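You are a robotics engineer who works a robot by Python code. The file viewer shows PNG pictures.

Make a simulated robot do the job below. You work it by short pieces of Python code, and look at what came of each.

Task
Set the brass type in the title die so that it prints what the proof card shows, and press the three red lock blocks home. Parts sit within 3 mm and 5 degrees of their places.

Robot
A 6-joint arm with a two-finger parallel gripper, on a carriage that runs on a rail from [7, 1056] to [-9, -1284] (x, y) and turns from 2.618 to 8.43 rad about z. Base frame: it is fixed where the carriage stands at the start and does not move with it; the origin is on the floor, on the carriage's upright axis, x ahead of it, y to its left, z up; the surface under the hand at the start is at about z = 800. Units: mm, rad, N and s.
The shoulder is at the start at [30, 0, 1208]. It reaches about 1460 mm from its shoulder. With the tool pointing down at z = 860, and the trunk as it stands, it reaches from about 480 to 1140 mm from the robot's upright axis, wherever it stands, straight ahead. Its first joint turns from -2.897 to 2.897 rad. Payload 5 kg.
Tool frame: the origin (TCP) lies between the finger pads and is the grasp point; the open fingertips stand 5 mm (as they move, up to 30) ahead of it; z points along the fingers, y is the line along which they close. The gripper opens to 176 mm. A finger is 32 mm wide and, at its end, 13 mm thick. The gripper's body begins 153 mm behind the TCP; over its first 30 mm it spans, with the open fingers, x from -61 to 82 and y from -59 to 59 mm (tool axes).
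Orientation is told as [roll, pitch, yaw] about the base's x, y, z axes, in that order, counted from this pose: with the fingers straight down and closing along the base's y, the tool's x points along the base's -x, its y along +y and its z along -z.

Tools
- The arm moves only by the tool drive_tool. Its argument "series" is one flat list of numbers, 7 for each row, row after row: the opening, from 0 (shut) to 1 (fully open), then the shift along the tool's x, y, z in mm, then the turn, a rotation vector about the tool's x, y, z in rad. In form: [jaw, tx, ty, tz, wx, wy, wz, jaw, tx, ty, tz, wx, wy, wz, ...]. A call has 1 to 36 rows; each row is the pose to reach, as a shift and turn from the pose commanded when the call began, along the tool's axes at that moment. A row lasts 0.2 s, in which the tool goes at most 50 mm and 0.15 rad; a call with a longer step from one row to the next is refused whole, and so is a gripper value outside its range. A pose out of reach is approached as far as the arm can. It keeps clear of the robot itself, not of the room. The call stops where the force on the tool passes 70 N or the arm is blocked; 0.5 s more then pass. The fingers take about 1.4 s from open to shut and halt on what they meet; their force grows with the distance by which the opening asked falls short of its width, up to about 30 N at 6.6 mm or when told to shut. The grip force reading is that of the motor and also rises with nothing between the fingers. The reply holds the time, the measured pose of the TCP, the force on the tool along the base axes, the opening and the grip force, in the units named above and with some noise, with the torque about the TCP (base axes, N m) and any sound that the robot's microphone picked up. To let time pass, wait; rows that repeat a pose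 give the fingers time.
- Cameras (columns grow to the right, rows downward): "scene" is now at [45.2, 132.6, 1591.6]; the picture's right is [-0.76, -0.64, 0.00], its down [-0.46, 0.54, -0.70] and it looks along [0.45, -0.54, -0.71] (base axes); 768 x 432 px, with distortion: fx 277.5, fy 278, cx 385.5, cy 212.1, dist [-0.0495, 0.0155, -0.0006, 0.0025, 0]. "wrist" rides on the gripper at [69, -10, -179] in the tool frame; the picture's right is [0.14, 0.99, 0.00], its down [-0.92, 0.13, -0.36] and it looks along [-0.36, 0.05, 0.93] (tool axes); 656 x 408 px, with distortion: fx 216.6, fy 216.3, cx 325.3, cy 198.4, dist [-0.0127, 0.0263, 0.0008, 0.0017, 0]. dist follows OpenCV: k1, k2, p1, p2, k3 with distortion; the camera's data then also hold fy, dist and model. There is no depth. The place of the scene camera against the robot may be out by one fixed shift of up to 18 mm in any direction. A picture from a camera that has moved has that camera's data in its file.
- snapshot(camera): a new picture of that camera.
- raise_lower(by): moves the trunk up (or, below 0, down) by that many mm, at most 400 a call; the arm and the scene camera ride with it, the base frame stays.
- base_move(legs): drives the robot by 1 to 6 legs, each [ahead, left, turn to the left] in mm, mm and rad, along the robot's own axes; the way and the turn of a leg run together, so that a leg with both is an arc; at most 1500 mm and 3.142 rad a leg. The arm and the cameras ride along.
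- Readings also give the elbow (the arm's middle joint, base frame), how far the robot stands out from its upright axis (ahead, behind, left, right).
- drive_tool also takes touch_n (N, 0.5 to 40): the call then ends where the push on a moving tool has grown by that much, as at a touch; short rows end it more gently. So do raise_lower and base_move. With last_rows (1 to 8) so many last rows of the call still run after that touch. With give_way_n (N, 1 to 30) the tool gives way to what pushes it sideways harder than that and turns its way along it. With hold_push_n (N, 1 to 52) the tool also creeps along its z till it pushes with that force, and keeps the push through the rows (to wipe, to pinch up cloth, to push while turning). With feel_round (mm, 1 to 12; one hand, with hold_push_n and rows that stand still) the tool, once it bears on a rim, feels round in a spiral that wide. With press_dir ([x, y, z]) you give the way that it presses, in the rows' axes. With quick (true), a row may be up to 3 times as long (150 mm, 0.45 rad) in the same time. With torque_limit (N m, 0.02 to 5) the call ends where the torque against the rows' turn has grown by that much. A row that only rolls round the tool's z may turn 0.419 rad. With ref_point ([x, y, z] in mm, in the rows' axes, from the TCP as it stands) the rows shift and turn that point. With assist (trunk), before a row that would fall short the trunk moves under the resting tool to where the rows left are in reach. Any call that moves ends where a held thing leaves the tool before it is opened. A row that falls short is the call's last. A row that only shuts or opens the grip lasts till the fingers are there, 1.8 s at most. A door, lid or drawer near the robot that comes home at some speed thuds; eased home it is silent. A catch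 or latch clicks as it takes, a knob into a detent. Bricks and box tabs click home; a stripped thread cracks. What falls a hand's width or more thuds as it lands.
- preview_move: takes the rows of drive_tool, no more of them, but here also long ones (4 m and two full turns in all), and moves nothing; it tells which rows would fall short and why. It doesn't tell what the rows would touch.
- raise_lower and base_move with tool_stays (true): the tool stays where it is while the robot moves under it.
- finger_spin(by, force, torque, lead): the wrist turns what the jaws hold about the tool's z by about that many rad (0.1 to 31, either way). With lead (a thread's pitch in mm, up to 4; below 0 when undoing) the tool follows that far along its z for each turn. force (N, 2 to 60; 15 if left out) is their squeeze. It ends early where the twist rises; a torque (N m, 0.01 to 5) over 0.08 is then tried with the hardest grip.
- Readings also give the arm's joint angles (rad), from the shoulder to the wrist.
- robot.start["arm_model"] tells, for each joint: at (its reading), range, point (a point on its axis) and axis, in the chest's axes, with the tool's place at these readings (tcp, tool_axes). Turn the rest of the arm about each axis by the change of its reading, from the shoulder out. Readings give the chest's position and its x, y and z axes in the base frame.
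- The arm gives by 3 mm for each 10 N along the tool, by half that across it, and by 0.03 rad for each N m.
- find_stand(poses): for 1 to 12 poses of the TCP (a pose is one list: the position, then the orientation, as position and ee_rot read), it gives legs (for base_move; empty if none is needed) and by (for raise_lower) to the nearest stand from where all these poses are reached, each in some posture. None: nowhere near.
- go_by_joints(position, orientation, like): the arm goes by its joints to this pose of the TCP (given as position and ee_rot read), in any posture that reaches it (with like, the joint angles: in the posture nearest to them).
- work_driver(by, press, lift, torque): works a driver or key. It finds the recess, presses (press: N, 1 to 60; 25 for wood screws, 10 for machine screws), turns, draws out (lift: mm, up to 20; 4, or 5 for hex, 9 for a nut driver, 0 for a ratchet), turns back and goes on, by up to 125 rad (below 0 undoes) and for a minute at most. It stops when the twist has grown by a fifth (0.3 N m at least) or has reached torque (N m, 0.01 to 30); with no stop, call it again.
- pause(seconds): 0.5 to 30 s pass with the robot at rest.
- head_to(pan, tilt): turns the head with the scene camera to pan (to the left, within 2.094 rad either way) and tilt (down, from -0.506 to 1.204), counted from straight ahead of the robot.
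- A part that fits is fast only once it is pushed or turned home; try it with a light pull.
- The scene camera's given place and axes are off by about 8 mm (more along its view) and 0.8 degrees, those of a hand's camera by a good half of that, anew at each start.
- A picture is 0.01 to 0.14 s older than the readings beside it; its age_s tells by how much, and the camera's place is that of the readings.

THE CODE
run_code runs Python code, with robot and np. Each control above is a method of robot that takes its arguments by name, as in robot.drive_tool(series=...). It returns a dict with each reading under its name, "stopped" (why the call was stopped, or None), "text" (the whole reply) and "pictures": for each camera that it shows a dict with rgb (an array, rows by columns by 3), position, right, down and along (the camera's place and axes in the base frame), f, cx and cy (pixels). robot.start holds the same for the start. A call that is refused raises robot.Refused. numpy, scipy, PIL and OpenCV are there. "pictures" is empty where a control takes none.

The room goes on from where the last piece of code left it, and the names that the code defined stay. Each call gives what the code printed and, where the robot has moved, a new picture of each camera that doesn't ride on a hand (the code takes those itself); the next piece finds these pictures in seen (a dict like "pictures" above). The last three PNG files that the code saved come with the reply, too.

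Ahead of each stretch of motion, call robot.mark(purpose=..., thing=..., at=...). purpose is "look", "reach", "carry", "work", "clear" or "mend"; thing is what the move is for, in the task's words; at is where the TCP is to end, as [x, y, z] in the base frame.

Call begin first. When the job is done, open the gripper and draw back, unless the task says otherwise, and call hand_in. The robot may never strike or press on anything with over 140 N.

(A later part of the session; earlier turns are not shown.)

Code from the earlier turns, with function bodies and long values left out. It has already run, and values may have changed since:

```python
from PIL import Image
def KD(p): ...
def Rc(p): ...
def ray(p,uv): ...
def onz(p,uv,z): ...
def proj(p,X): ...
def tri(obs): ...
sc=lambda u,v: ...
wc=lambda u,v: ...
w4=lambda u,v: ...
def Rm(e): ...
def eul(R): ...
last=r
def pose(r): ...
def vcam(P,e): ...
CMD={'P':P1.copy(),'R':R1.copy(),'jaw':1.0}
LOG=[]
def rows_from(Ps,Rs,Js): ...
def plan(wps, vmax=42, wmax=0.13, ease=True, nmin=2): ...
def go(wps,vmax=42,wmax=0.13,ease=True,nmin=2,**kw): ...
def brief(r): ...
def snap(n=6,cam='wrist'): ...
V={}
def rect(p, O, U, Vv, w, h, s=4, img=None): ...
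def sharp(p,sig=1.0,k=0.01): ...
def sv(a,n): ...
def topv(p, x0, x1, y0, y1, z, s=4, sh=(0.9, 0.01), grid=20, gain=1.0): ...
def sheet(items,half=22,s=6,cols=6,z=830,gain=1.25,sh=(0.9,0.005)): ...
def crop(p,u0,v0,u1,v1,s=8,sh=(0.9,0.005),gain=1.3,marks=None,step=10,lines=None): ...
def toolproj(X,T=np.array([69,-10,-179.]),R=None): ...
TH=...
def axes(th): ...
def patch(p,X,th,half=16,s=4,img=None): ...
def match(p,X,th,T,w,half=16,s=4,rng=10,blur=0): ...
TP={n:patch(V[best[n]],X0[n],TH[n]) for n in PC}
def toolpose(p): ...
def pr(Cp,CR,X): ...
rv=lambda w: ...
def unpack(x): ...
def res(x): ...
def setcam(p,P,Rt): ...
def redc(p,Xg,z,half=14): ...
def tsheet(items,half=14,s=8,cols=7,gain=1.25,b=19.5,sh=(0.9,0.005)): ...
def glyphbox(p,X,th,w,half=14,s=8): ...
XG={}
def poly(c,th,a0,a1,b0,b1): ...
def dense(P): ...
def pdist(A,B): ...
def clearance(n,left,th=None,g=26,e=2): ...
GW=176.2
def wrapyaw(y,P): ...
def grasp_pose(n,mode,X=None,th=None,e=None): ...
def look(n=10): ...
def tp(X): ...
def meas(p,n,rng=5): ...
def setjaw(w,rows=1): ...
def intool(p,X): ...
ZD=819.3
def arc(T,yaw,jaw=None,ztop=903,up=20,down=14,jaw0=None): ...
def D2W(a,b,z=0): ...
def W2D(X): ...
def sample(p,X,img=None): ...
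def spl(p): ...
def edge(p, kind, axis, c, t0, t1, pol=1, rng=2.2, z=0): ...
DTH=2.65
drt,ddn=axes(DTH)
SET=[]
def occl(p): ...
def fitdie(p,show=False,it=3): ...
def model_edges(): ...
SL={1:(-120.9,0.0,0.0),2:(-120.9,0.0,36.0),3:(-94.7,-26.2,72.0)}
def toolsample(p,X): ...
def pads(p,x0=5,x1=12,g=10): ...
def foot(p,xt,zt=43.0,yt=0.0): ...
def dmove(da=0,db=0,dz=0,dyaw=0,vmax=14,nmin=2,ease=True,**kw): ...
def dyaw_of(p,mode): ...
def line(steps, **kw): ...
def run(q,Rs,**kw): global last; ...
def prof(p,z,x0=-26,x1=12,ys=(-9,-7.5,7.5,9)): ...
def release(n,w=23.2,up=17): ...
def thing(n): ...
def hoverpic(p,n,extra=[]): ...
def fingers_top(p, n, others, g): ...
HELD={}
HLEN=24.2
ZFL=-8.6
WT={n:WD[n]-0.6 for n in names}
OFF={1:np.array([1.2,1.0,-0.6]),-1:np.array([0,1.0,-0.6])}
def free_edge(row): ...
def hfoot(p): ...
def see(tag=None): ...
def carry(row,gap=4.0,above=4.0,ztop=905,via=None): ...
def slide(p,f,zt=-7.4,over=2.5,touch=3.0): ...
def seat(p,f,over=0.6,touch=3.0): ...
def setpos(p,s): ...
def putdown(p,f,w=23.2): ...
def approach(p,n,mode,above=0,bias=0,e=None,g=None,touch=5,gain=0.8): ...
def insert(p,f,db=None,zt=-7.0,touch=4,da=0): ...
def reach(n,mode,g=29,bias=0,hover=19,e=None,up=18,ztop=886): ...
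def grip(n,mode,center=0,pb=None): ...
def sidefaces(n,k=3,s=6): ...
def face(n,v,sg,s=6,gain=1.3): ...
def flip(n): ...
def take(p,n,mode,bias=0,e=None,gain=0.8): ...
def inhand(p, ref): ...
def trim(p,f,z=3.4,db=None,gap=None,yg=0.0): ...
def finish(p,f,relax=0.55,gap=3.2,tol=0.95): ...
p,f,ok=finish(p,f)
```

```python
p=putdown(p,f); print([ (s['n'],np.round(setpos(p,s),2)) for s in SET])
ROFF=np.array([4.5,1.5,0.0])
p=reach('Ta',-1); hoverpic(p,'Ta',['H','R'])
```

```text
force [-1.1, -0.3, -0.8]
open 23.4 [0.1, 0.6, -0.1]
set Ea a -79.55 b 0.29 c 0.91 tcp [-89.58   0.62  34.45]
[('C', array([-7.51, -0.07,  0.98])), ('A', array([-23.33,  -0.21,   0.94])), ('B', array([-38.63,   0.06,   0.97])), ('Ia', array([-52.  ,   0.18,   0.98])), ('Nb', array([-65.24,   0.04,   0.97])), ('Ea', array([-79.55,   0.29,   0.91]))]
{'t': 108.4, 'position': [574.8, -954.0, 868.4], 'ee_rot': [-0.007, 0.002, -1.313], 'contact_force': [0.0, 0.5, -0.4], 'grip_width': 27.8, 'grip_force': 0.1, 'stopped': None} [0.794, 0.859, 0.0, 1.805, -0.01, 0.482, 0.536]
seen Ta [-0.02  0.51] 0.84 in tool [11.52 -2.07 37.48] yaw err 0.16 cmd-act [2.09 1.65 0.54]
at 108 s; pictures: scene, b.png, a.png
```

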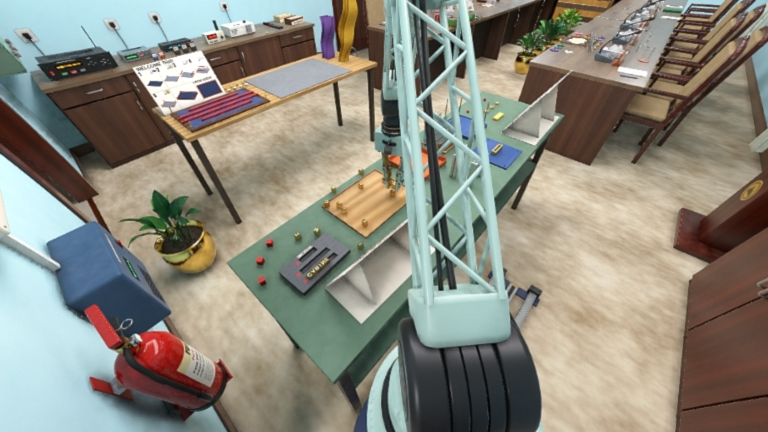

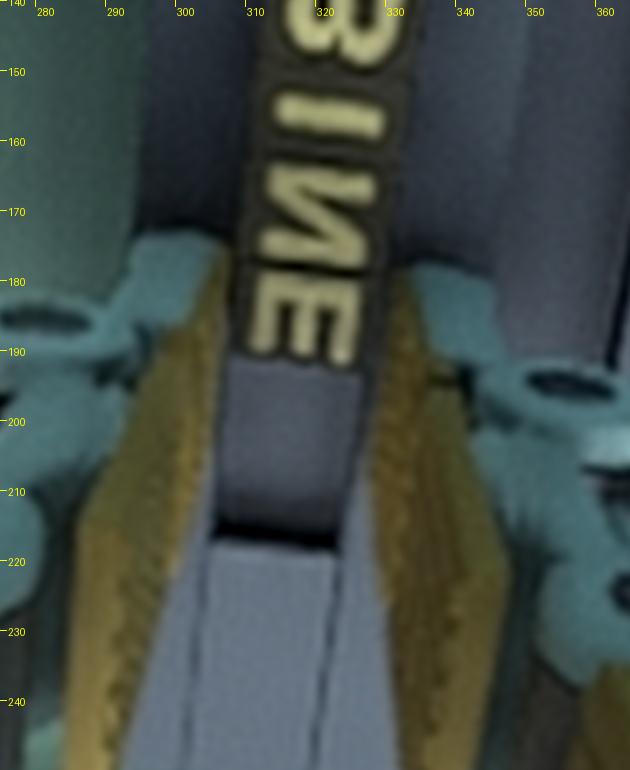

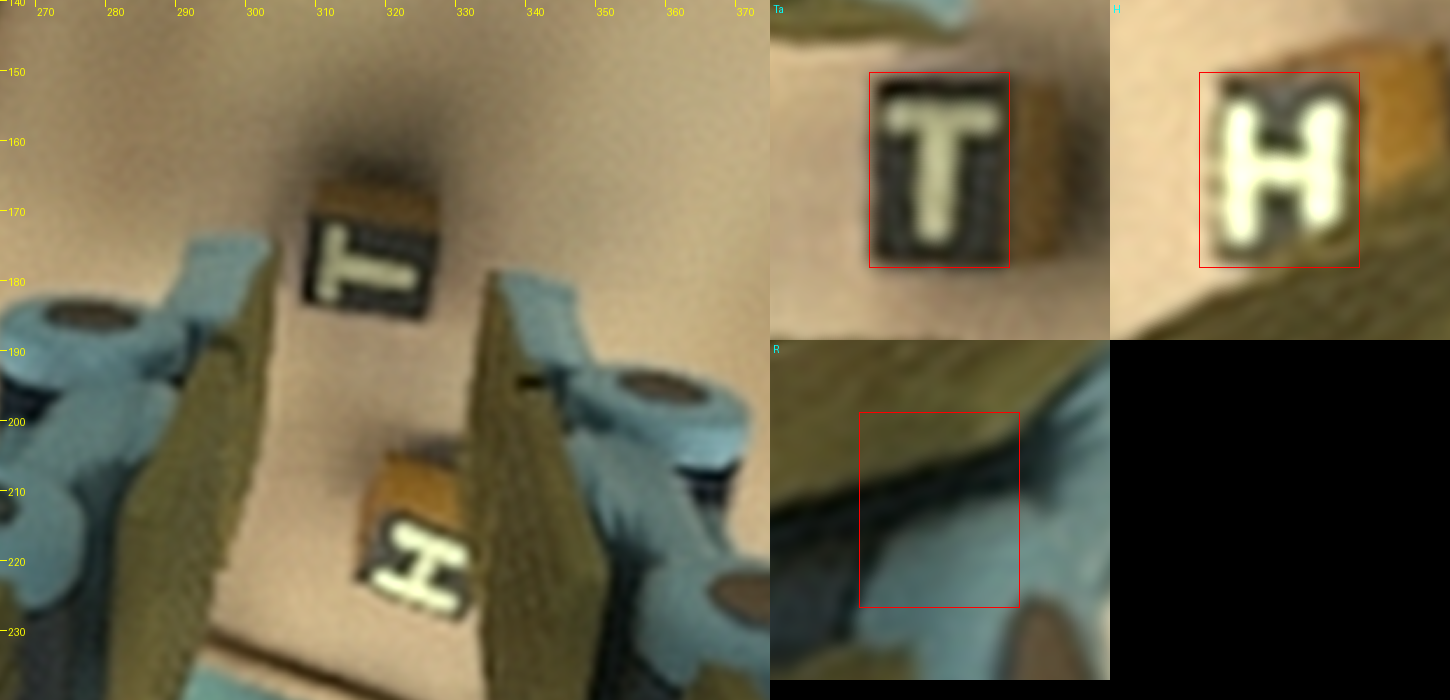

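```python
p=take(p,'Ta',-1,e=2.5)
WT['Ta']=WT['Tb']=13.8
OFF[-1]=np.array([2.0,2.3,-0.2])
p,f=carry(1,above=5.5)
```

```text
{'t': 109.8, 'position': [571.6, -954.5, 849.9], 'ee_rot': [-0.006, 0.0, -1.312], 'contact_force': [1.6, 0.5, 0.5], 'grip_width': 27.8, 'grip_force': 0.0, 'stopped': None} [0.798, 0.881, 0.0, 1.806, -0.012, 0.457, 0.532]
in tool [11.31  1.33 19.53] 0.87
{'t': 111.2, 'position': [571.8, -954.3, 849.4], 'ee_rot': [-0.005, 0.0, -1.313], 'contact_force': [0.1, 0.2, 0.9], 'grip_width': 20.0, 'grip_force': 28.4, 'stopped': None} [0.798, 0.883, 0.0, 1.806, -0.01, 0.456, 0.532]
held Ta [11.53 -0.09 18.82] 0.85 [17.96 19.19 18.6  19.54]
{'t': 114.4, 'position': [521.7, -569.4, 868.7], 'ee_rot': [-0.007, 0.001, -1.528], 'contact_force': [-0.3, 0.5, -1.6], 'grip_width': 20.0, 'grip_force': 28.1, 'stopped': None} [0.333, 0.712, 0.0, 2.389, 0.009, 0.045, 1.196]
foot a,b,z [-94.94  -1.03   6.51] gap 1.50 dyaw 2.4 tilt [-5.12  2.32] cmd-act [-0.4   3.13 -1.18] n 78 15 rms 0.15
at 114 s; pictures: scene, b.png
```

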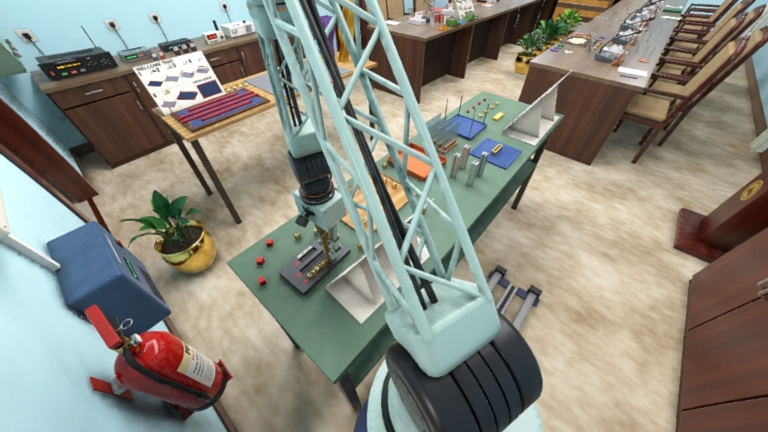

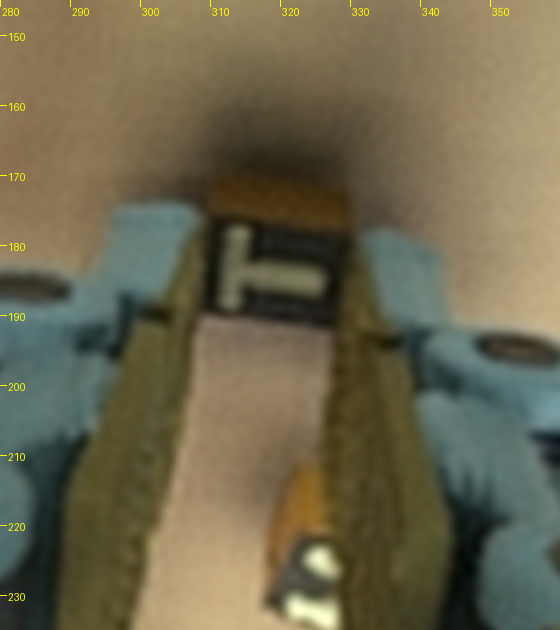

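```python
p,f,ok=finish(p,f,gap=2.3,relax=0.7); print(ok)
```

```text
db 0.33 [0.2, 0.0, -0.4] [0.335, 0.719, 0.0, 2.386, -0.003, 0.044, 1.206]
foot a,b,z [-95.93  -0.34   3.32] gap 2.48 dyaw 1.3 tilt [-6.49  3.25] cmd-act [-0.18  2.7  -0.99] n 78 15 rms 0.13
force [-1.1, 0.4, -1.4]
foot a,b,z [-96.92   0.25  -6.33] gap 3.47 dyaw 0.7 tilt [-6.21  3.88] cmd-act [ 0.83  2.4  -1.65] n 80 13 rms 0.13
STOPPED stopped in row 6: the force on the tool changed by as much as was asked; the commanded pose now lies on the row's line, as far along as the tool got
force [-0.9, -1.8, -1.4]
foot a,b,z [-93.28   0.23  -8.07] gap -0.17 dyaw 1.1 tilt [-5.44  1.97] cmd-act [ 2.54  2.46 -1.  ] n 80 14 rms 0.13
True
at 118 s; pictures: scene, a.png
```

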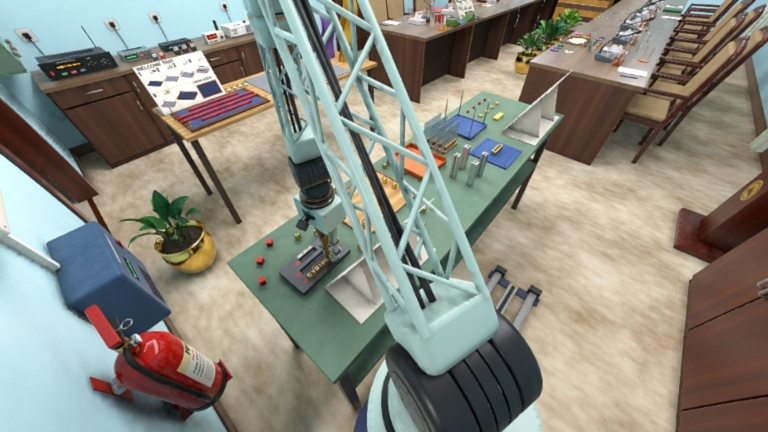

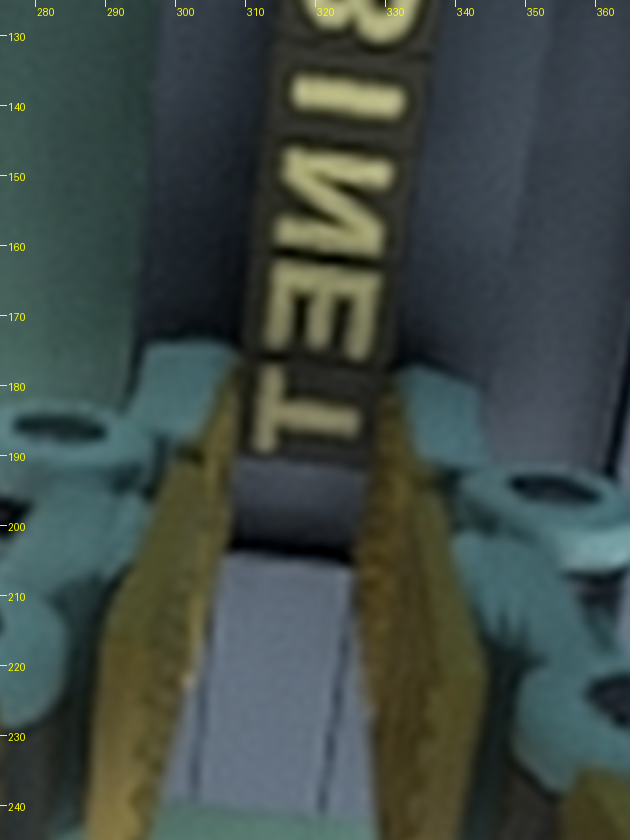

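```python
p=putdown(p,f); print([ (s['n'],np.round(setpos(p,s),2)) for s in SET]); print('pads',pads(p,-8,0,11.6))
b0=W2D(p['P']+p['R']@[0,0,30])
r=line([(0,0,3),(0,0,7)]); p=look(14); fitdie(p); print('tips',b0,W2D(p['P']+p['R']@[0,0,30]),r['contact_force'])
ROFF=np.array([3.0,1.5,0.0])
p=reach('M',-1,e=-6.5,up=11,ztop=880); hoverpic(p,'M',['S'])
Image.fromarray(p['rgb']).resize((1312,816),Image.LANCZOS).save('w.png')
```

```text
force [-0.1, -0.4, -0.1]
open 23.0 [-0.6, -0.5, 0.6]
set Ta a -93.81 b 0.38 c 0.90 tcp [-104.97    0.5    34.85]
[('C', array([-7.54, -0.08,  0.98])), ('A', array([-23.34,  -0.18,   0.94])), ('B', array([-38.61,   0.08,   0.96])), ('Ia', array([-51.98,   0.26,   0.99])), ('Nb', array([-65.16,   0.08,   0.98])), ('Ea', array([-79.43,   0.34,   0.96])), ('Ta', array([-93.81,   0.38,   0.9 ]))]
pads [np.float64(-11.600000000000003), np.float64(11.900000000000004)]
tips [-104.91    0.34    4.85] [-105.      0.62   11.22] [-0.2, -0.2, 0.2]
{'t': 123.0, 'position': [651.6, -609.4, 862.1], 'ee_rot': [-0.003, -0.005, -2.811], 'contact_force': [-0.2, -0.1, 0.0], 'grip_width': 28.0, 'grip_force': 0.0, 'stopped': None} [0.33, 0.784, 0.0, 2.089, -0.005, 0.274, 2.494]
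seen M [0.74 1.15] 0.85 in tool [ 2.54 -2.44 38.83] yaw err -0.02 cmd-act [ 4.15  4.57 -0.83]
at 123 s; pictures: scene, b.png, a.png, w.png
```

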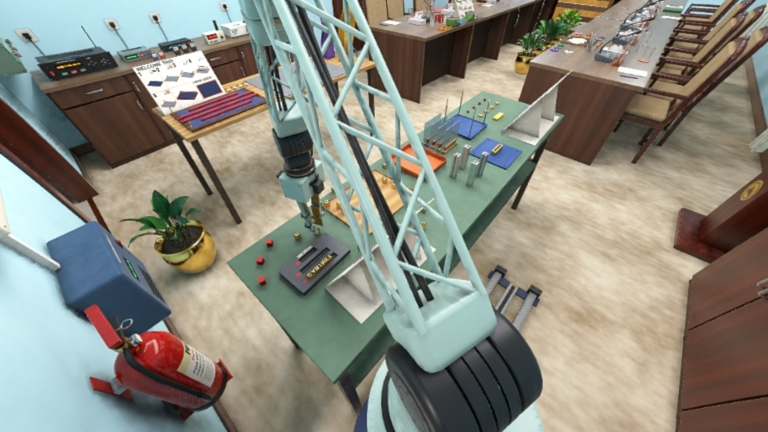

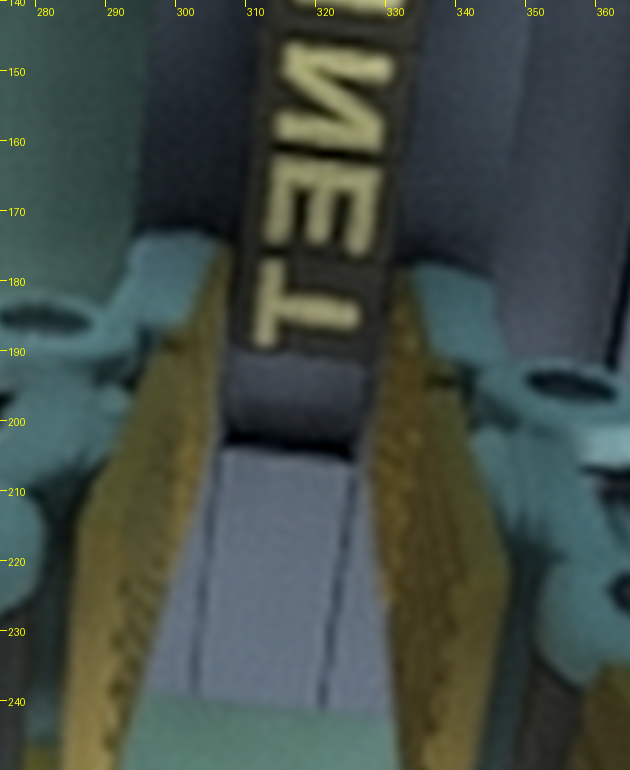

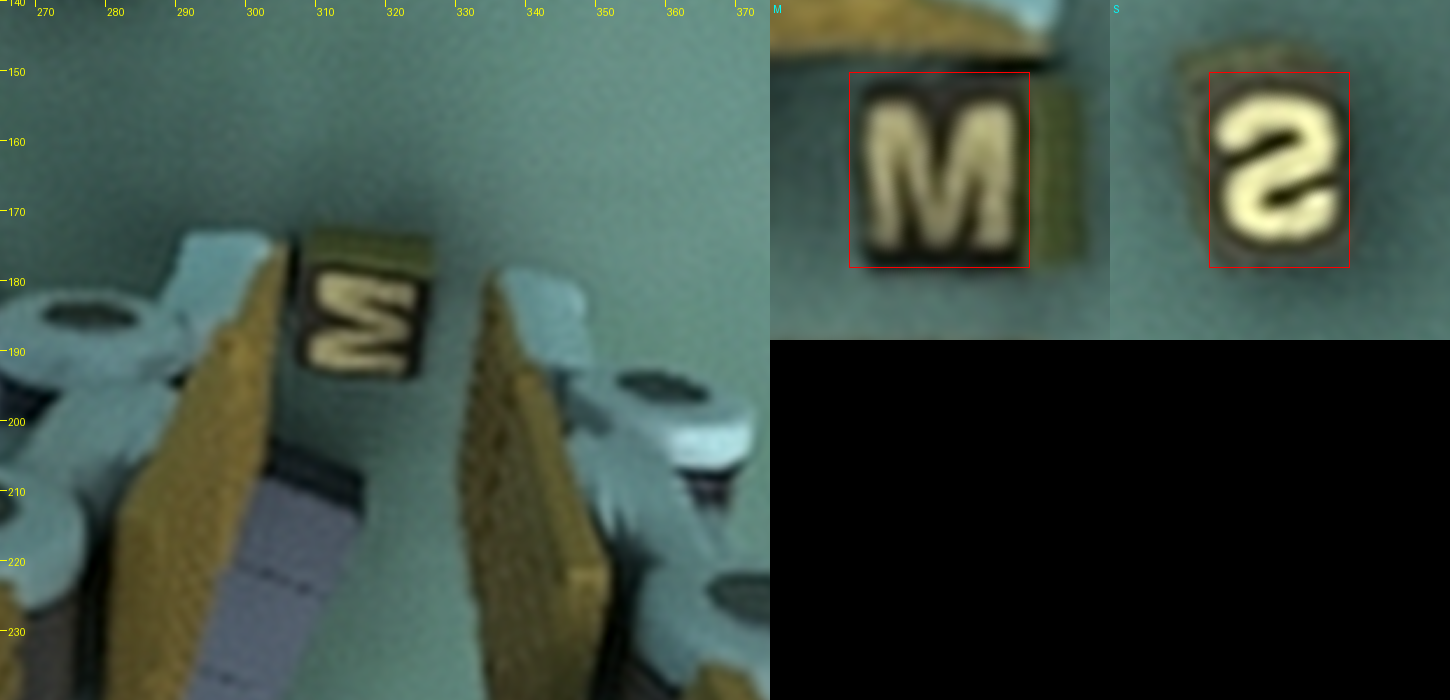

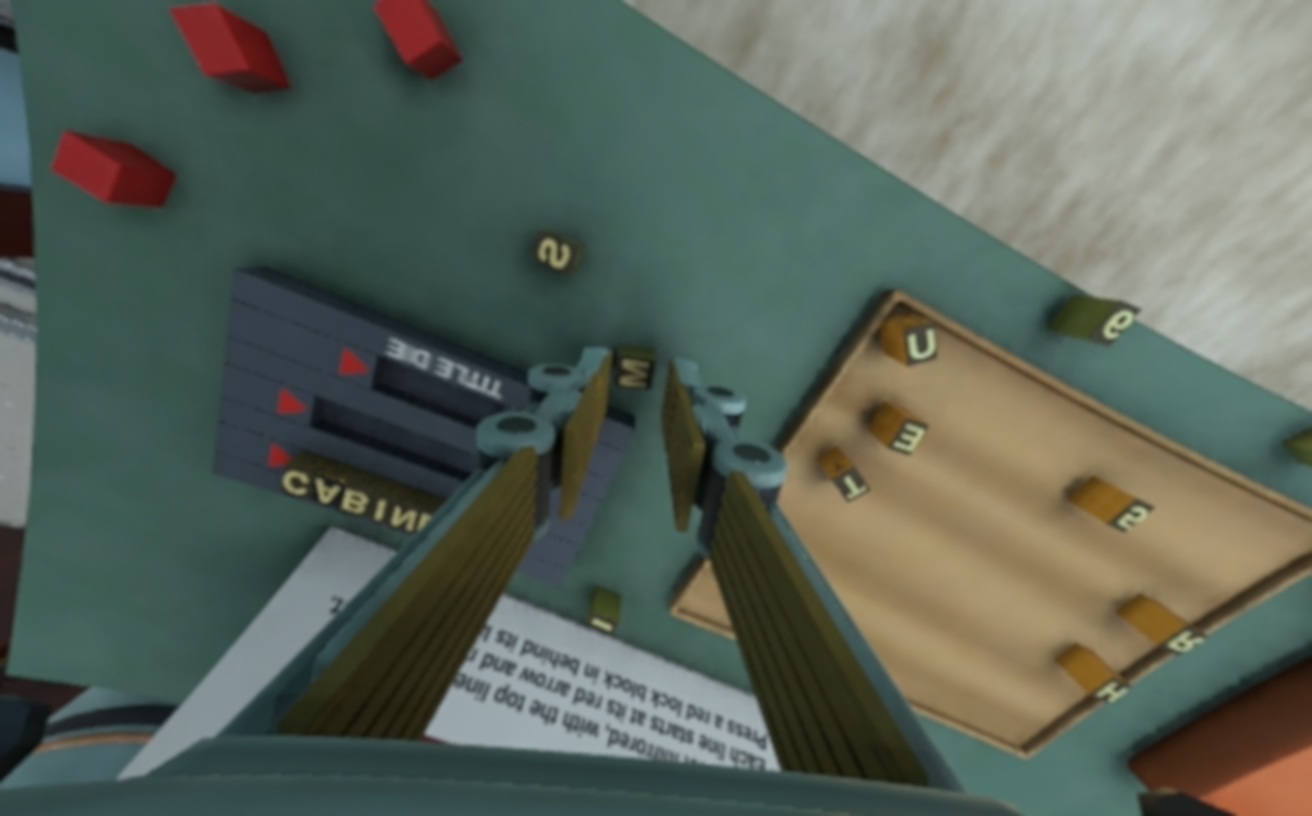

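```python
sh=meas(p,'M')[0]-XG['M']
TH['M']=-70.5; TP['M']=patch(p,glyphbox(p,XG['M']+sh,TH['M'],18)[0],TH['M'])
TH['S']=92; YS=glyphbox(p,XG['S']+sh,92,14)[0]; TP['S']=patch(p,YS,92); print(YS-sh-XG['S']); XG['S']=YS-sh
def carry(row,gap=4.8,above=5.5,ztop=905,via=None,up=26):
    n,mode=HELD['n'],HELD['mode']; HELD.update(row=row,edge=free_edge(row))
    ac=HELD['edge']-WT[n]/2; o=OFF[mode]
    fin=D2W(ac+mode*HELD['x'],SL[row][2],ZFL+HELD['z']+HLEN)
    robot.mark(purpose="carry",thing=thing(n),at=list(map(float,fin)))
    T=D2W(ac-gap+mode*HELD['x']+o[0],SL[row][2]+o[1],above+HELD['z']+HLEN+o[2])
    w=arc(T,np.radians(90*mode+DTH),ztop=ztop,up=up,down=18) if via is None else via(T)
    r=go(w); brief(r); return see('p'+n)
p=take(p,'M',-1,e=-6.5)
WT['M']=17.0
OFF[-1]=np.array([1.2,2.5,-0.3])
p,f=carry(2,ztop=895,up=28)
```

```text
[ 0.35 -0.93  0.  ]
{'t': 124.4, 'position': [652.4, -608.7, 843.2], 'ee_rot': [-0.002, -0.004, -2.809], 'contact_force': [-0.1, -0.8, -0.6], 'grip_width': 28.0, 'grip_force': 0.0, 'stopped': None} [0.326, 0.812, 0.0, 2.087, -0.005, 0.244, 2.496]
in tool [ 0.87 -0.64 17.23] 0.97
{'t': 124.9, 'position': [652.3, -608.7, 843.3], 'ee_rot': [0.0, -0.001, -2.803], 'contact_force': [-0.6, 0.0, -0.2], 'grip_width': 20.0, 'grip_force': 20.8, 'stopped': None} [0.326, 0.812, 0.0, 2.087, -0.005, 0.244, 2.491]
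held M [ 0.74  0.18 18.43] 0.79 [19.11 18.77 18.6  17.24]
STOPPED stopped in row 10: the held thing left the tool; the commanded pose is now the measured one
{'t': 127.2, 'position': [593.7, -529.0, 894.4], 'ee_rot': [-0.001, -0.006, -1.967], 'contact_force': [-1.2, -0.3, 1.1], 'grip_width': 11.6, 'grip_force': 0.0, 'stopped': 'stopped in row 10: the held thing left the tool; the commanded pose is now the measured one'} [0.225, 0.688, 0.0, 2.262, -0.023, 0.194, 1.772]
foot a,b,z [-70.74  37.48  32.93] gap 62.24 dyaw 441.6 tilt [-1.36 -6.6 ] cmd-act [3.75 2.57 0.67] n 44 8 rms 0.15
at 127 s; pictures: scene, b.png
```

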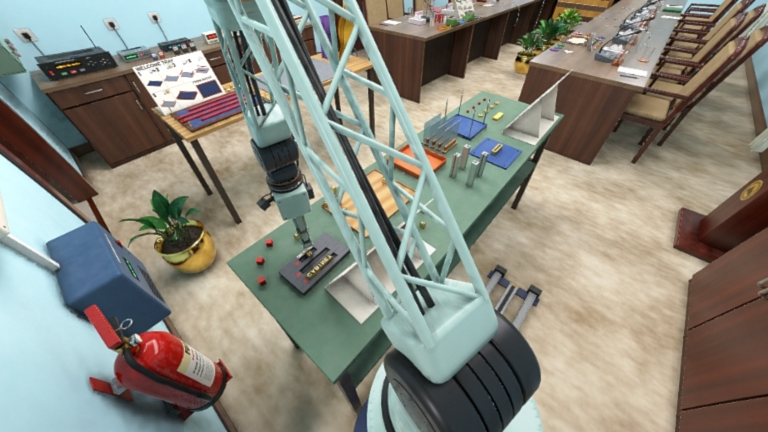

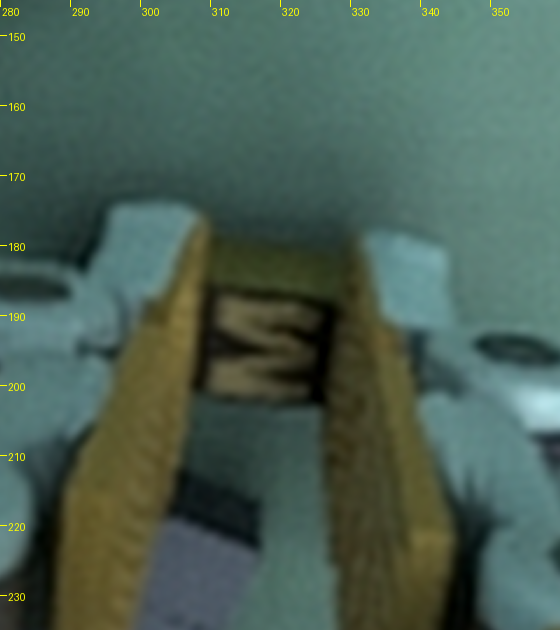

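```python
print(LOG[-1])
Image.fromarray(p['rgb']).resize((1312,816),Image.LANCZOS).save('w.png')
topv(p,480,740,-660,-390,ZD,4,gain=1.5).save('t.png')
Sc=snap(8,'scene'); sv(crop(Sc,260,205,370,305,10,sh=(0.7,0.01),gain=1.2),'s.png')
```

```text
t: 127.2
position: [593.7, -529.0, 894.4]
ee_rot: [-0.001, -0.006, -1.967]
contact_force: [-1.2, -0.3, 1.1]
moment: [-0.09, -0.08, -0.02]
grip_width: 11.6
grip_force: 0.0
joint angles: [0.225, 0.688, 0.0, 2.262, -0.023, 0.194, 1.772]
elbow: [468.2, -500.7, 1682.7]
joints allow a turn about the tool's z of: [1.222, -4.712]
trunk travel left (down, up): [-175.0, 175.0]
robot x, y, heading: [-3.0, -404.0, 0.011]
stands out: [665.0, 247.0, 1692.0, 1112.0]
chest position: [-3.7, -402.6, 1206.7]
chest axes: [[1.0, 0.0086, 0.0004], [-0.0086, 1.0, -0.0005], [-0.0004, 0.0005, 1.0]]
head pan, tilt: [-0.871, 0.789]
stopped in row 10: the held thing left the tool; the commanded pose is now the measured one
at 127 s; pictures: w.png, t.png, s.png
```

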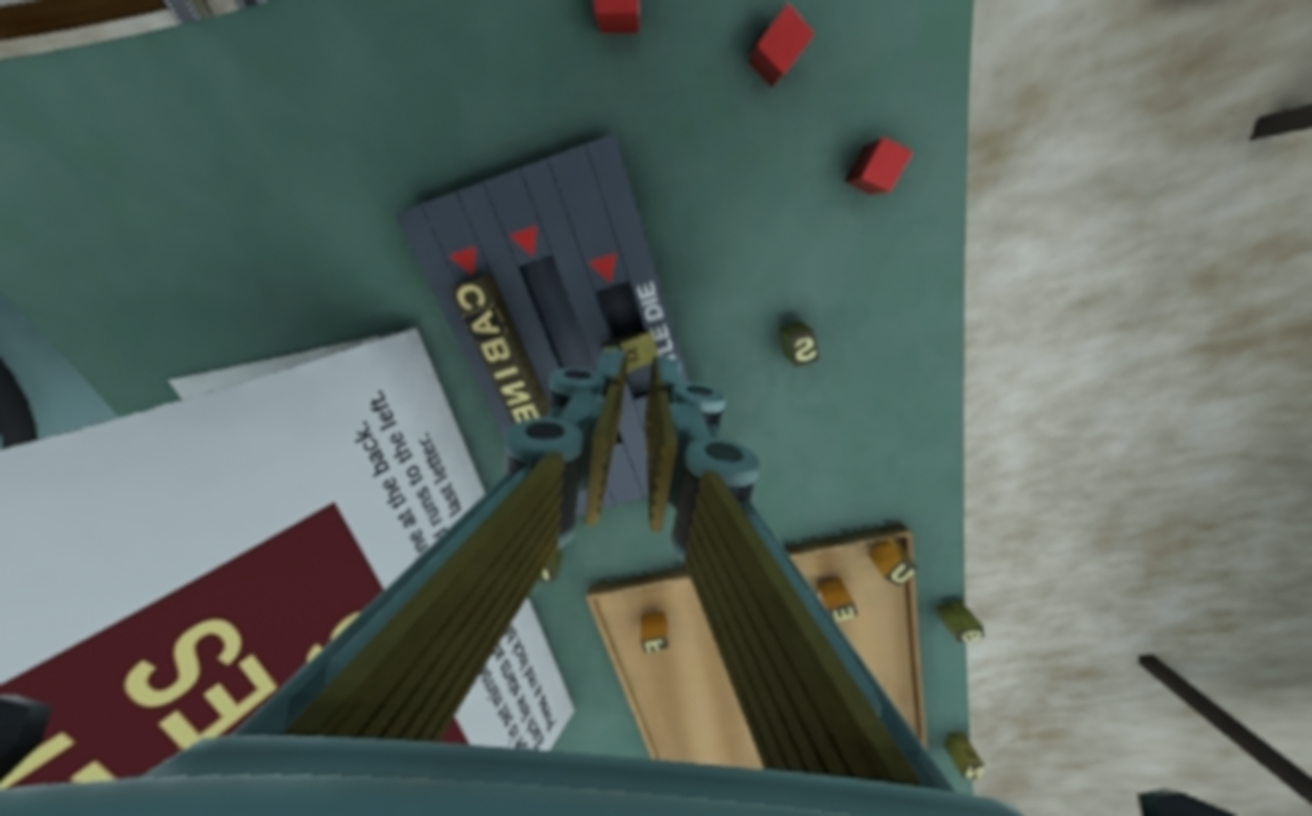

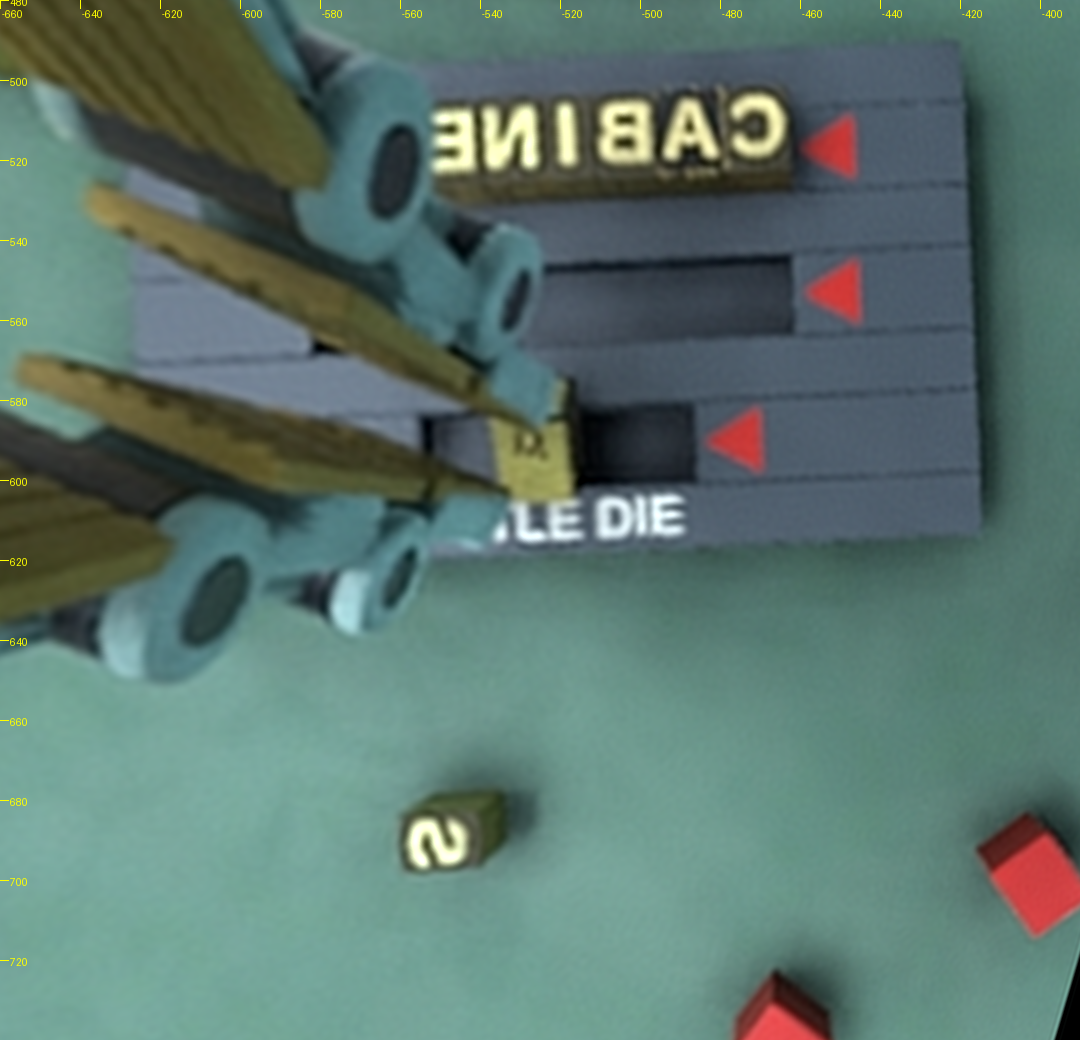

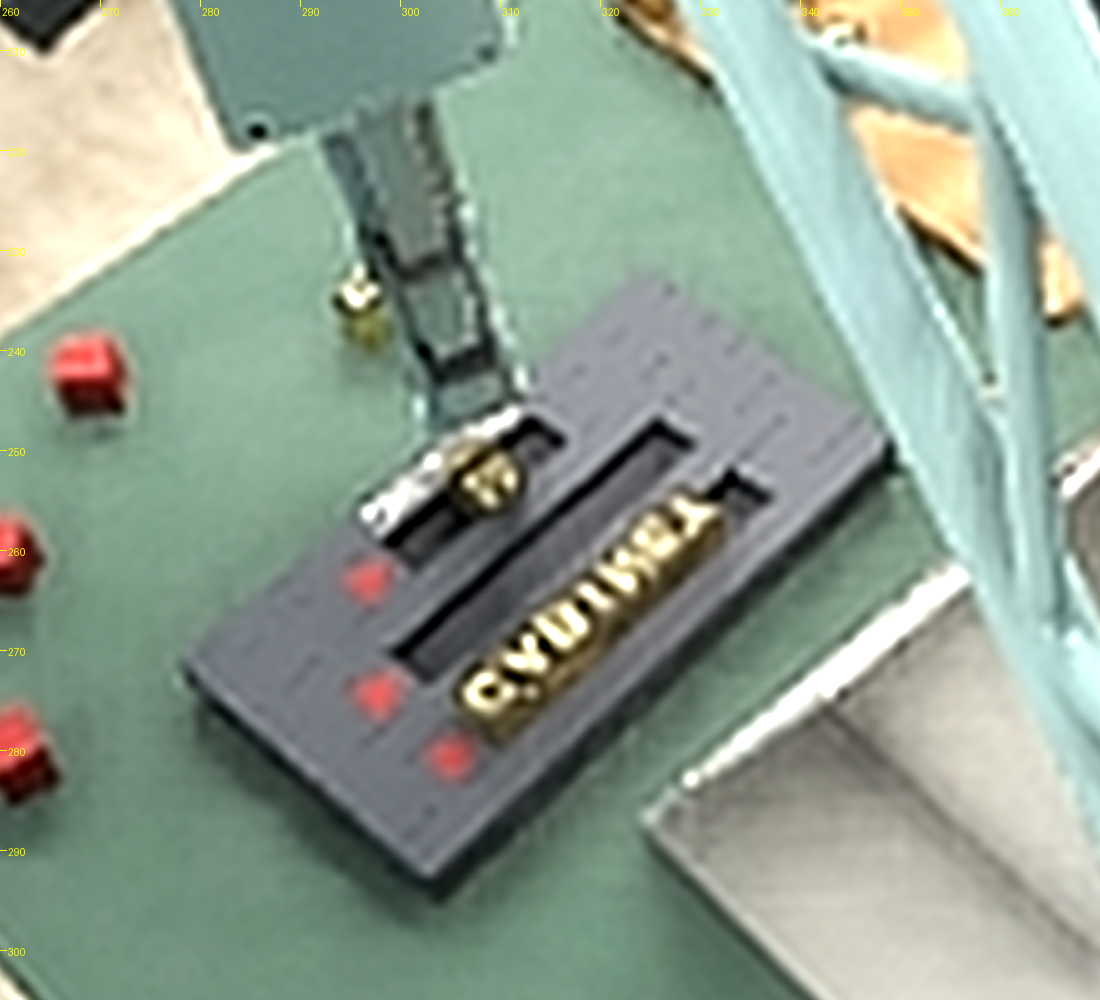

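```python
V['drop']=p; print(p['position'],p['P'],[ (s['n'],np.round(setpos(p,s),2)) for s in SET[:6]])
sv(np.hstack([topv(p,560,620,-555,-495,ZD+20,12,grid=5,gain=1.7),crop(p,295,155,345,205,14,gain=1.7).resize((720,720))]),'a.png')
```

```text
[ 619.55 -462.63 1069.15] [ 594.13 -530.69  894.87] [('C', array([-7.39,  0.3 ,  0.95])), ('A', array([-23.19,   0.16,   0.94])), ('B', array([-38.52,   0.35,   0.96])), ('Ia', array([-51.89,   0.34,   0.99])), ('Nb', array([-65.1 ,   0.25,   0.95])), ('Ea', array([-79.52,   0.49,   0.96]))]
at 127 s; pictures: a.png
```

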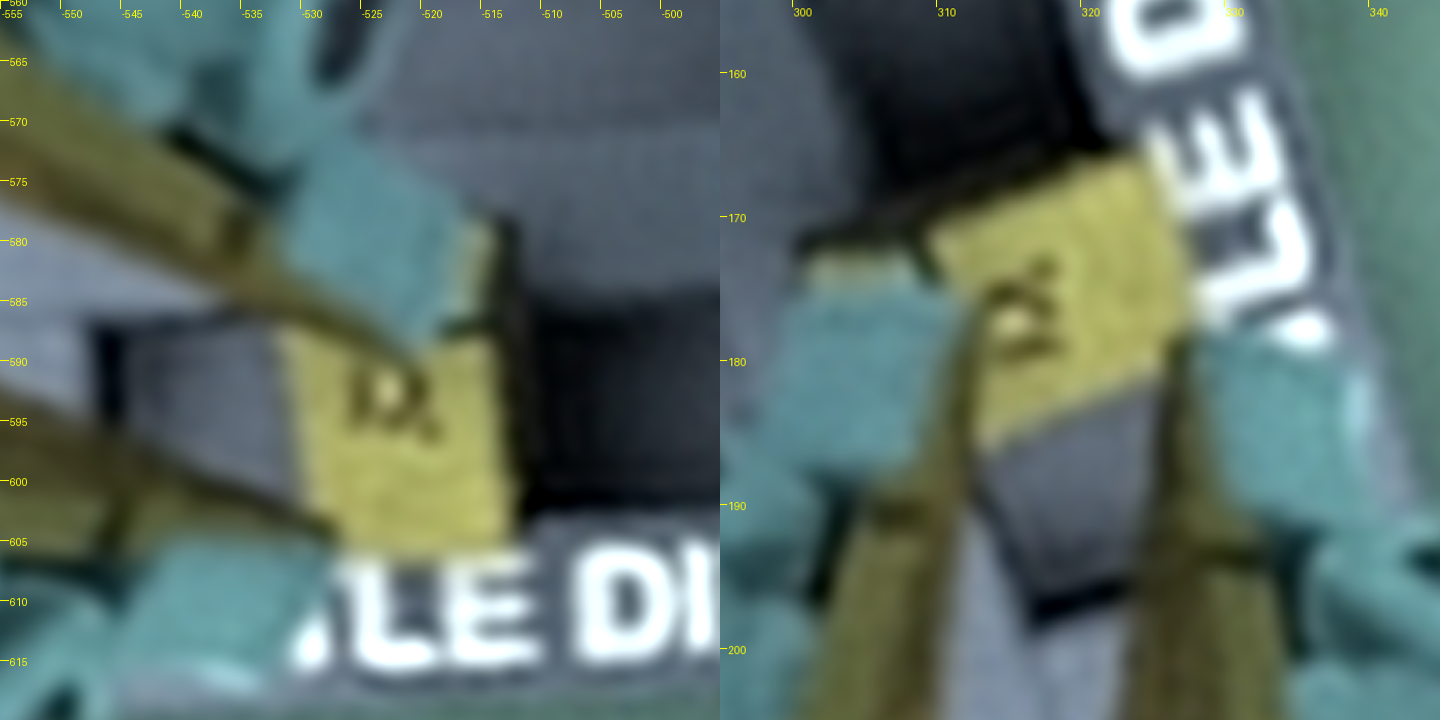

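```python
CMD.update(P=(np.array(r['position'])+p['P']+p['P0'])/3,R=p['R'].copy(),yaw=eul(p['R'])[2],jaw=12/GW)
am=W2D([597,-522.5,ZD])[0]; print(am)
T=D2W(am,61,61)
robot.mark(purpose="mend",thing="brass type M (dropped)",at=list(map(float,D2W(am,61,32.5))))
mid=(CMD['P']+T)/2; mid[2]=893
r=go([(*mid,(CMD['yaw']+np.radians(DTH))/2,30/GW),(T[0],T[1],T[2]+7,np.radians(DTH),30/GW),(*T,np.radians(DTH),30/GW)]); brief(r)
p=look(16); V['hM2']=p; print(fitdie(p),W2D(p['P']),W2D(CMD['P']),eul(p['R'])*1e3)
def Mbox(a,t,L=25.0,w=17.0,dz=0):
    t=np.radians(t); c=np.array([72-10.35+20.7*np.cos(t)**2,-20.7*np.sin(t)*np.cos(t)+dz]); n=np.array([-np.cos(t),np.sin(t)]); d=np.array([np.sin(t),np.cos(t)])
    Q=[c,c+L*n,c+L*n+20*d,c+20*d]
    E=[[D2W(a+s*w/2,*Q[i]),D2W(a+s*w/2,*Q[(i+1)%4])] for s in(-1,1) for i in range(4)]+[[D2W(a-w/2,*q),D2W(a+w/2,*q)] for q in Q]
    return E
def showM(a,t,L=25.0):
    out=[]
    for v in('drop','hM2'):
        E=Mbox(a,t,L); uv=proj(V[v],np.mean(E,(0,1)))[0].astype(int)
        out.append(np.array(crop(V[v],uv[0]-27,uv[1]-27,uv[0]+27,uv[1]+27,14,gain=1.7,lines=[proj(V[v],e) for e in E])))
    sv(np.hstack(out),'a.png')
showM(am,40)
Image.fromarray(p['rgb']).resize((1312,816),Image.LANCZOS).save('w.png')
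```

```text
-63.12907619024233
{'t': 131.3, 'position': [605.7, -509.8, 891.3], 'ee_rot': [0.0, 0.001, 0.049], 'contact_force': [0.2, -0.5, 0.6], 'grip_width': 30.1, 'grip_force': 0.0, 'stopped': None} [0.188, 0.696, 0.0, 2.248, -0.017, 0.197, -0.211]
{'x': array([ 0.21, -0.21, -0.59, -0.24, -1.03,  0.95]), 'n': 110, 'na': 27, 'rms': 0.15393800442547637} [-50.65  85.89  72.07] [-63.13  61.    61.  ] [-4.28  0.44 49.45]
at 131 s; pictures: scene, a.png, w.png
```

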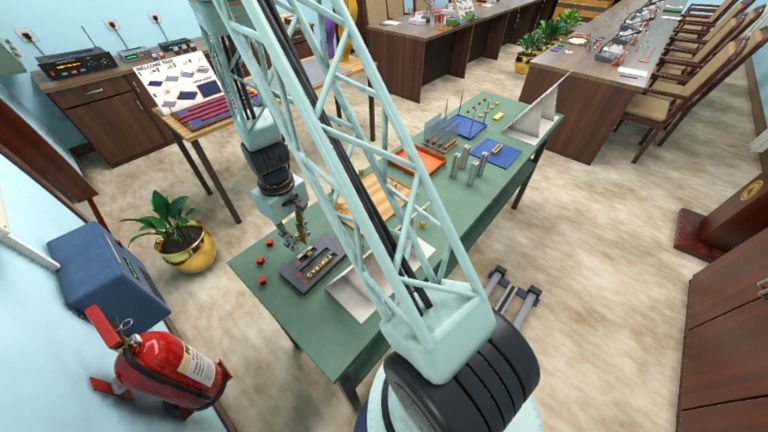

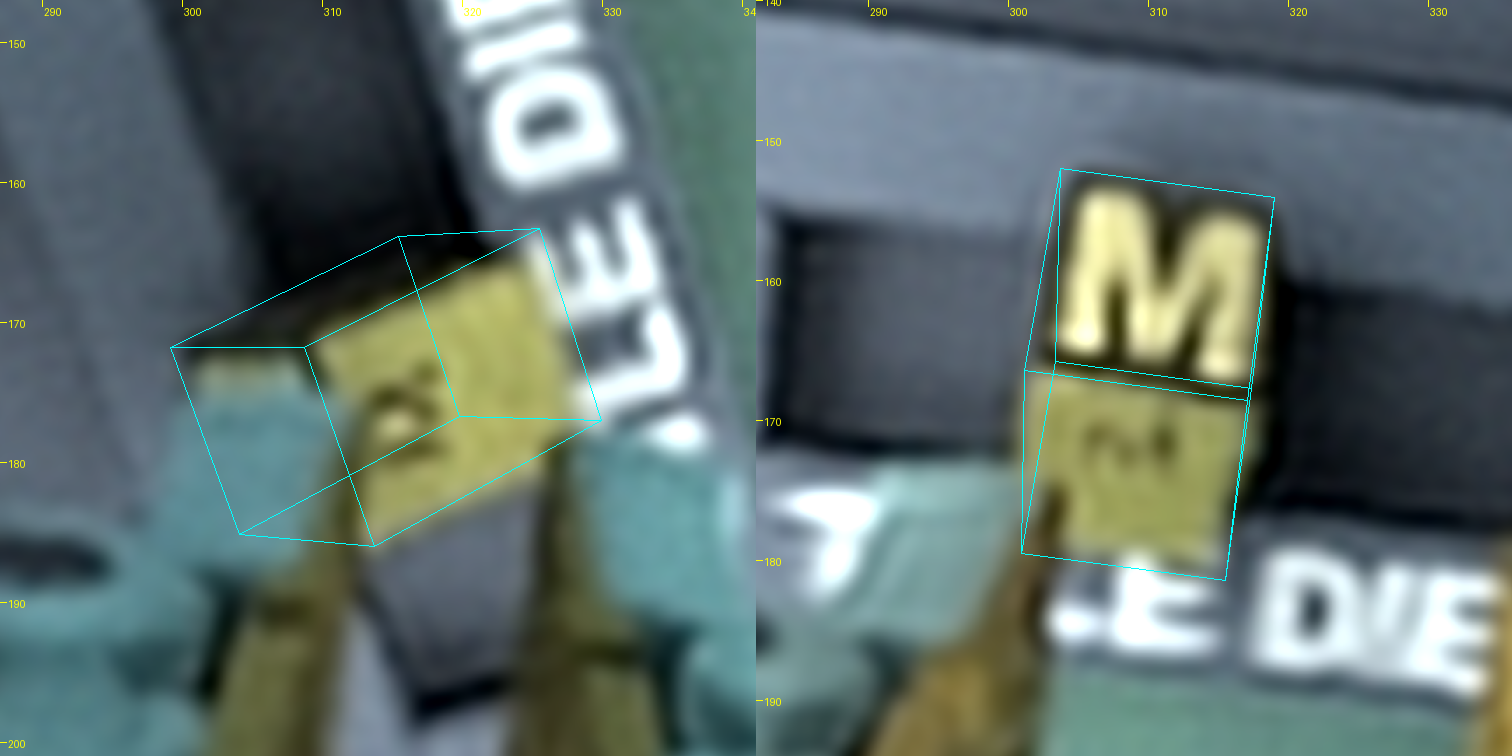

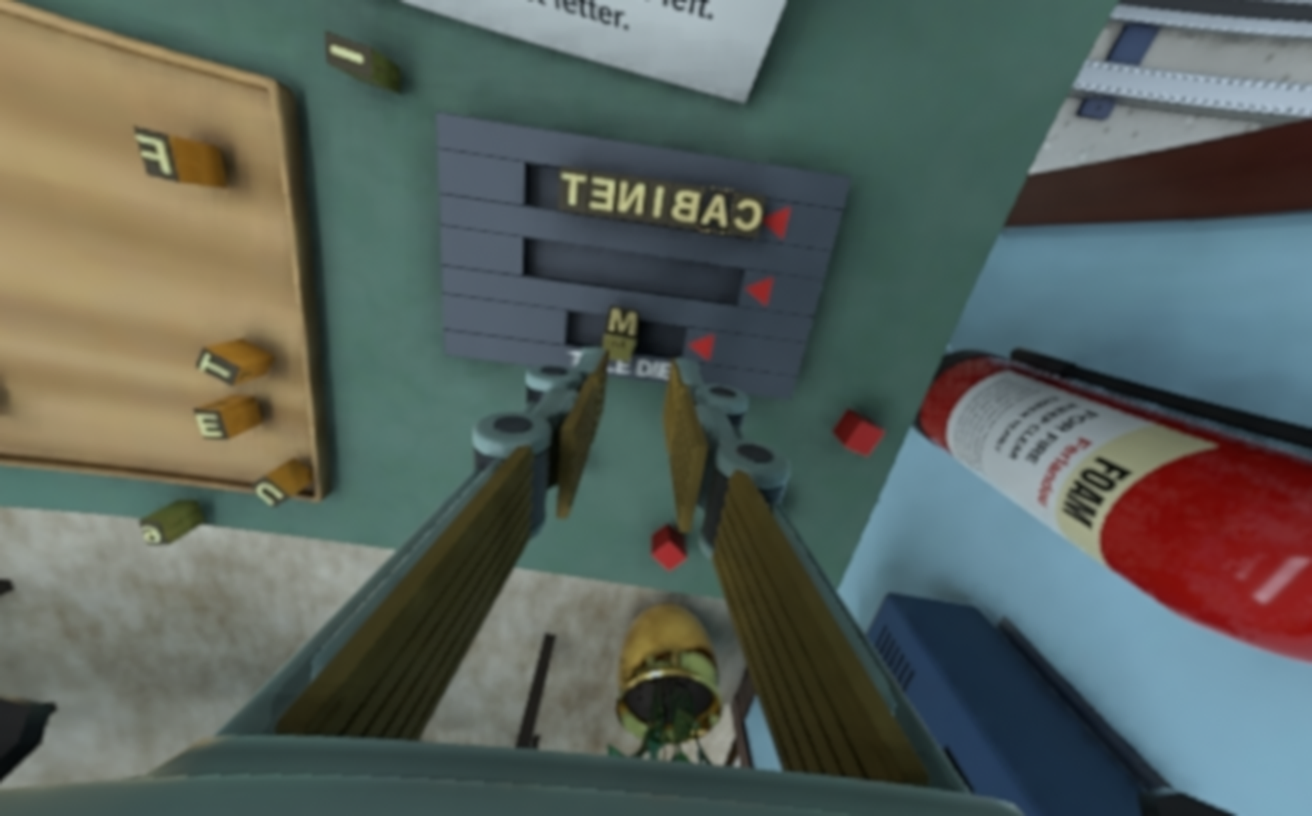

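```python
def reanchor(p):
    CMD.update(P=(np.array(last['position'])+2*p['P'])/3)
reanchor(p); print(W2D(CMD['P']))
def Mbox(a,t,L=25.0,w=17.0,db=0,dz=0):
    t=np.radians(t); c=np.array([72-10.35+20.7*np.cos(t)**2+db,-20.7*np.sin(t)*np.cos(t)+dz]); n=np.array([-np.cos(t),np.sin(t)]); d=np.array([np.sin(t),np.cos(t)])
    return np.array([c,c+L*n,c+L*n+20*d,c+20*d])
# rays of the seen edges in the (b,z) plane
def bz(v,uv):
    d=ray(V[v],[uv])[0]; o=W2D(V[v]['position']); return o[1:],np.array([d@ddn,d[2]])
def cut(r1,r2):
    s=np.linalg.solve(np.c_[r1[1],-r2[1]],r2[0]-r1[0]); return r1[0]+s[0]*r1[1]
foot_dn=cut(bz('drop',(326.2,171.0)),bz('hM2',(308.5,179.7))); face_dn=cut(bz('drop',(310.3,173.3)),bz('hM2',(309.0,167.6)))
print(foot_dn,face_dn,np.linalg.norm(foot_dn-face_dn),np.degrees(np.arctan2(face_dn[1]-foot_dn[1],foot_dn[0]-face_dn[0])))
for t in(36,40,44,48):
    for L in(23,24,25):
        Q=Mbox(am,t,L); print(t,L,'drop',proj(V['drop'],[D2W(am,*Q[3]),D2W(am+6,*Q[2])]).ravel(),'h',proj(V['hM2'],[D2W(am,*Q[3]),D2W(am,*Q[2]),D2W(am,*Q[1])])[:,1])
```

```text
[-50.72  85.88  72.05]
[84.84  7.86] [68.22 18.69] 19.84500349490883 33.07543676413779
36 23 drop [328.05 170.46 310.3  173.41] h [181.05 168.   154.5 ]
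36 24 drop [328.05 170.46 309.57 173.77] h [181.05 167.38 153.86]
36 25 drop [328.05 170.46 308.83 174.13] h [181.05 166.76 153.22]
40 23 drop [327.79 170.29 310.89 173.24] h [180.51 168.64 154.26]
40 24 drop [327.79 170.29 310.19 173.6 ] h [180.51 168.07 153.67]
40 25 drop [327.79 170.29 309.49 173.96] h [180.51 167.51 153.08]
44 23 drop [327.45 170.16 311.47 173.08] h [179.93 169.27 154.09]
44 24 drop [327.45 170.16 310.81 173.44] h [179.93 168.77 153.55]
44 25 drop [327.45 170.16 310.15 173.8 ] h [179.93 168.26 153.  ]
48 23 drop [327.05 170.08 312.06 172.93] h [179.31 169.93 154.01]
48 24 drop [327.05 170.08 311.44 173.29] h [179.31 169.48 153.51]
48 25 drop [327.05 170.08 310.81 173.64] h [179.31 169.03 153.01]
at 131 s; pictures: none, as the robot has not moved
```

```python
Q=Mbox(am,44,25); print(Q)
T=D2W(am,61,57)
r=go([(T[0],T[1],T[2]+7,np.radians(DTH)),(*T,np.radians(DTH))],vmax=25); brief(r)
p=look(16); V['hM3']=p; print(fitdie(p),W2D(p['P']),W2D(CMD['P']),eul(p['R'])*1e3)
def edgesM(a,Q,w=17.0): return [[D2W(a+s*w/2,*Q[i]),D2W(a+s*w/2,*Q[(i+1)%4])] for s in(-1,1) for i in range(4)]+[[D2W(a-w/2,*q),D2W(a+w/2,*q)] for q in Q]
sv(crop(p,285,160,355,225,13,gain=1.7,lines=[proj(p,e) for e in edgesM(am,Q)]),'a.png')
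```

```text
[[ 72.36 -10.34]
 [ 54.38   7.02]
 [ 68.27  21.41]
 [ 86.25   4.04]]
{'t': 132.5, 'position': [580.2, -523.6, 877.2], 'ee_rot': [0.0, -0.001, 0.047], 'contact_force': [-0.4, 0.2, 1.3], 'grip_width': 30.1, 'grip_force': 0.1, 'stopped': None} [0.22, 0.714, 0.0, 2.297, -0.023, 0.131, -0.237]
{'x': array([ 0.82, -0.65, -0.31, -0.29, -1.59, -0.22]), 'n': 86, 'na': 24, 'rms': 0.138905241808139} [-63.07  60.24  57.15] [-63.13  61.    57.  ] [-2.42 -2.65 47.93]
at 132 s; pictures: scene, a.png
```

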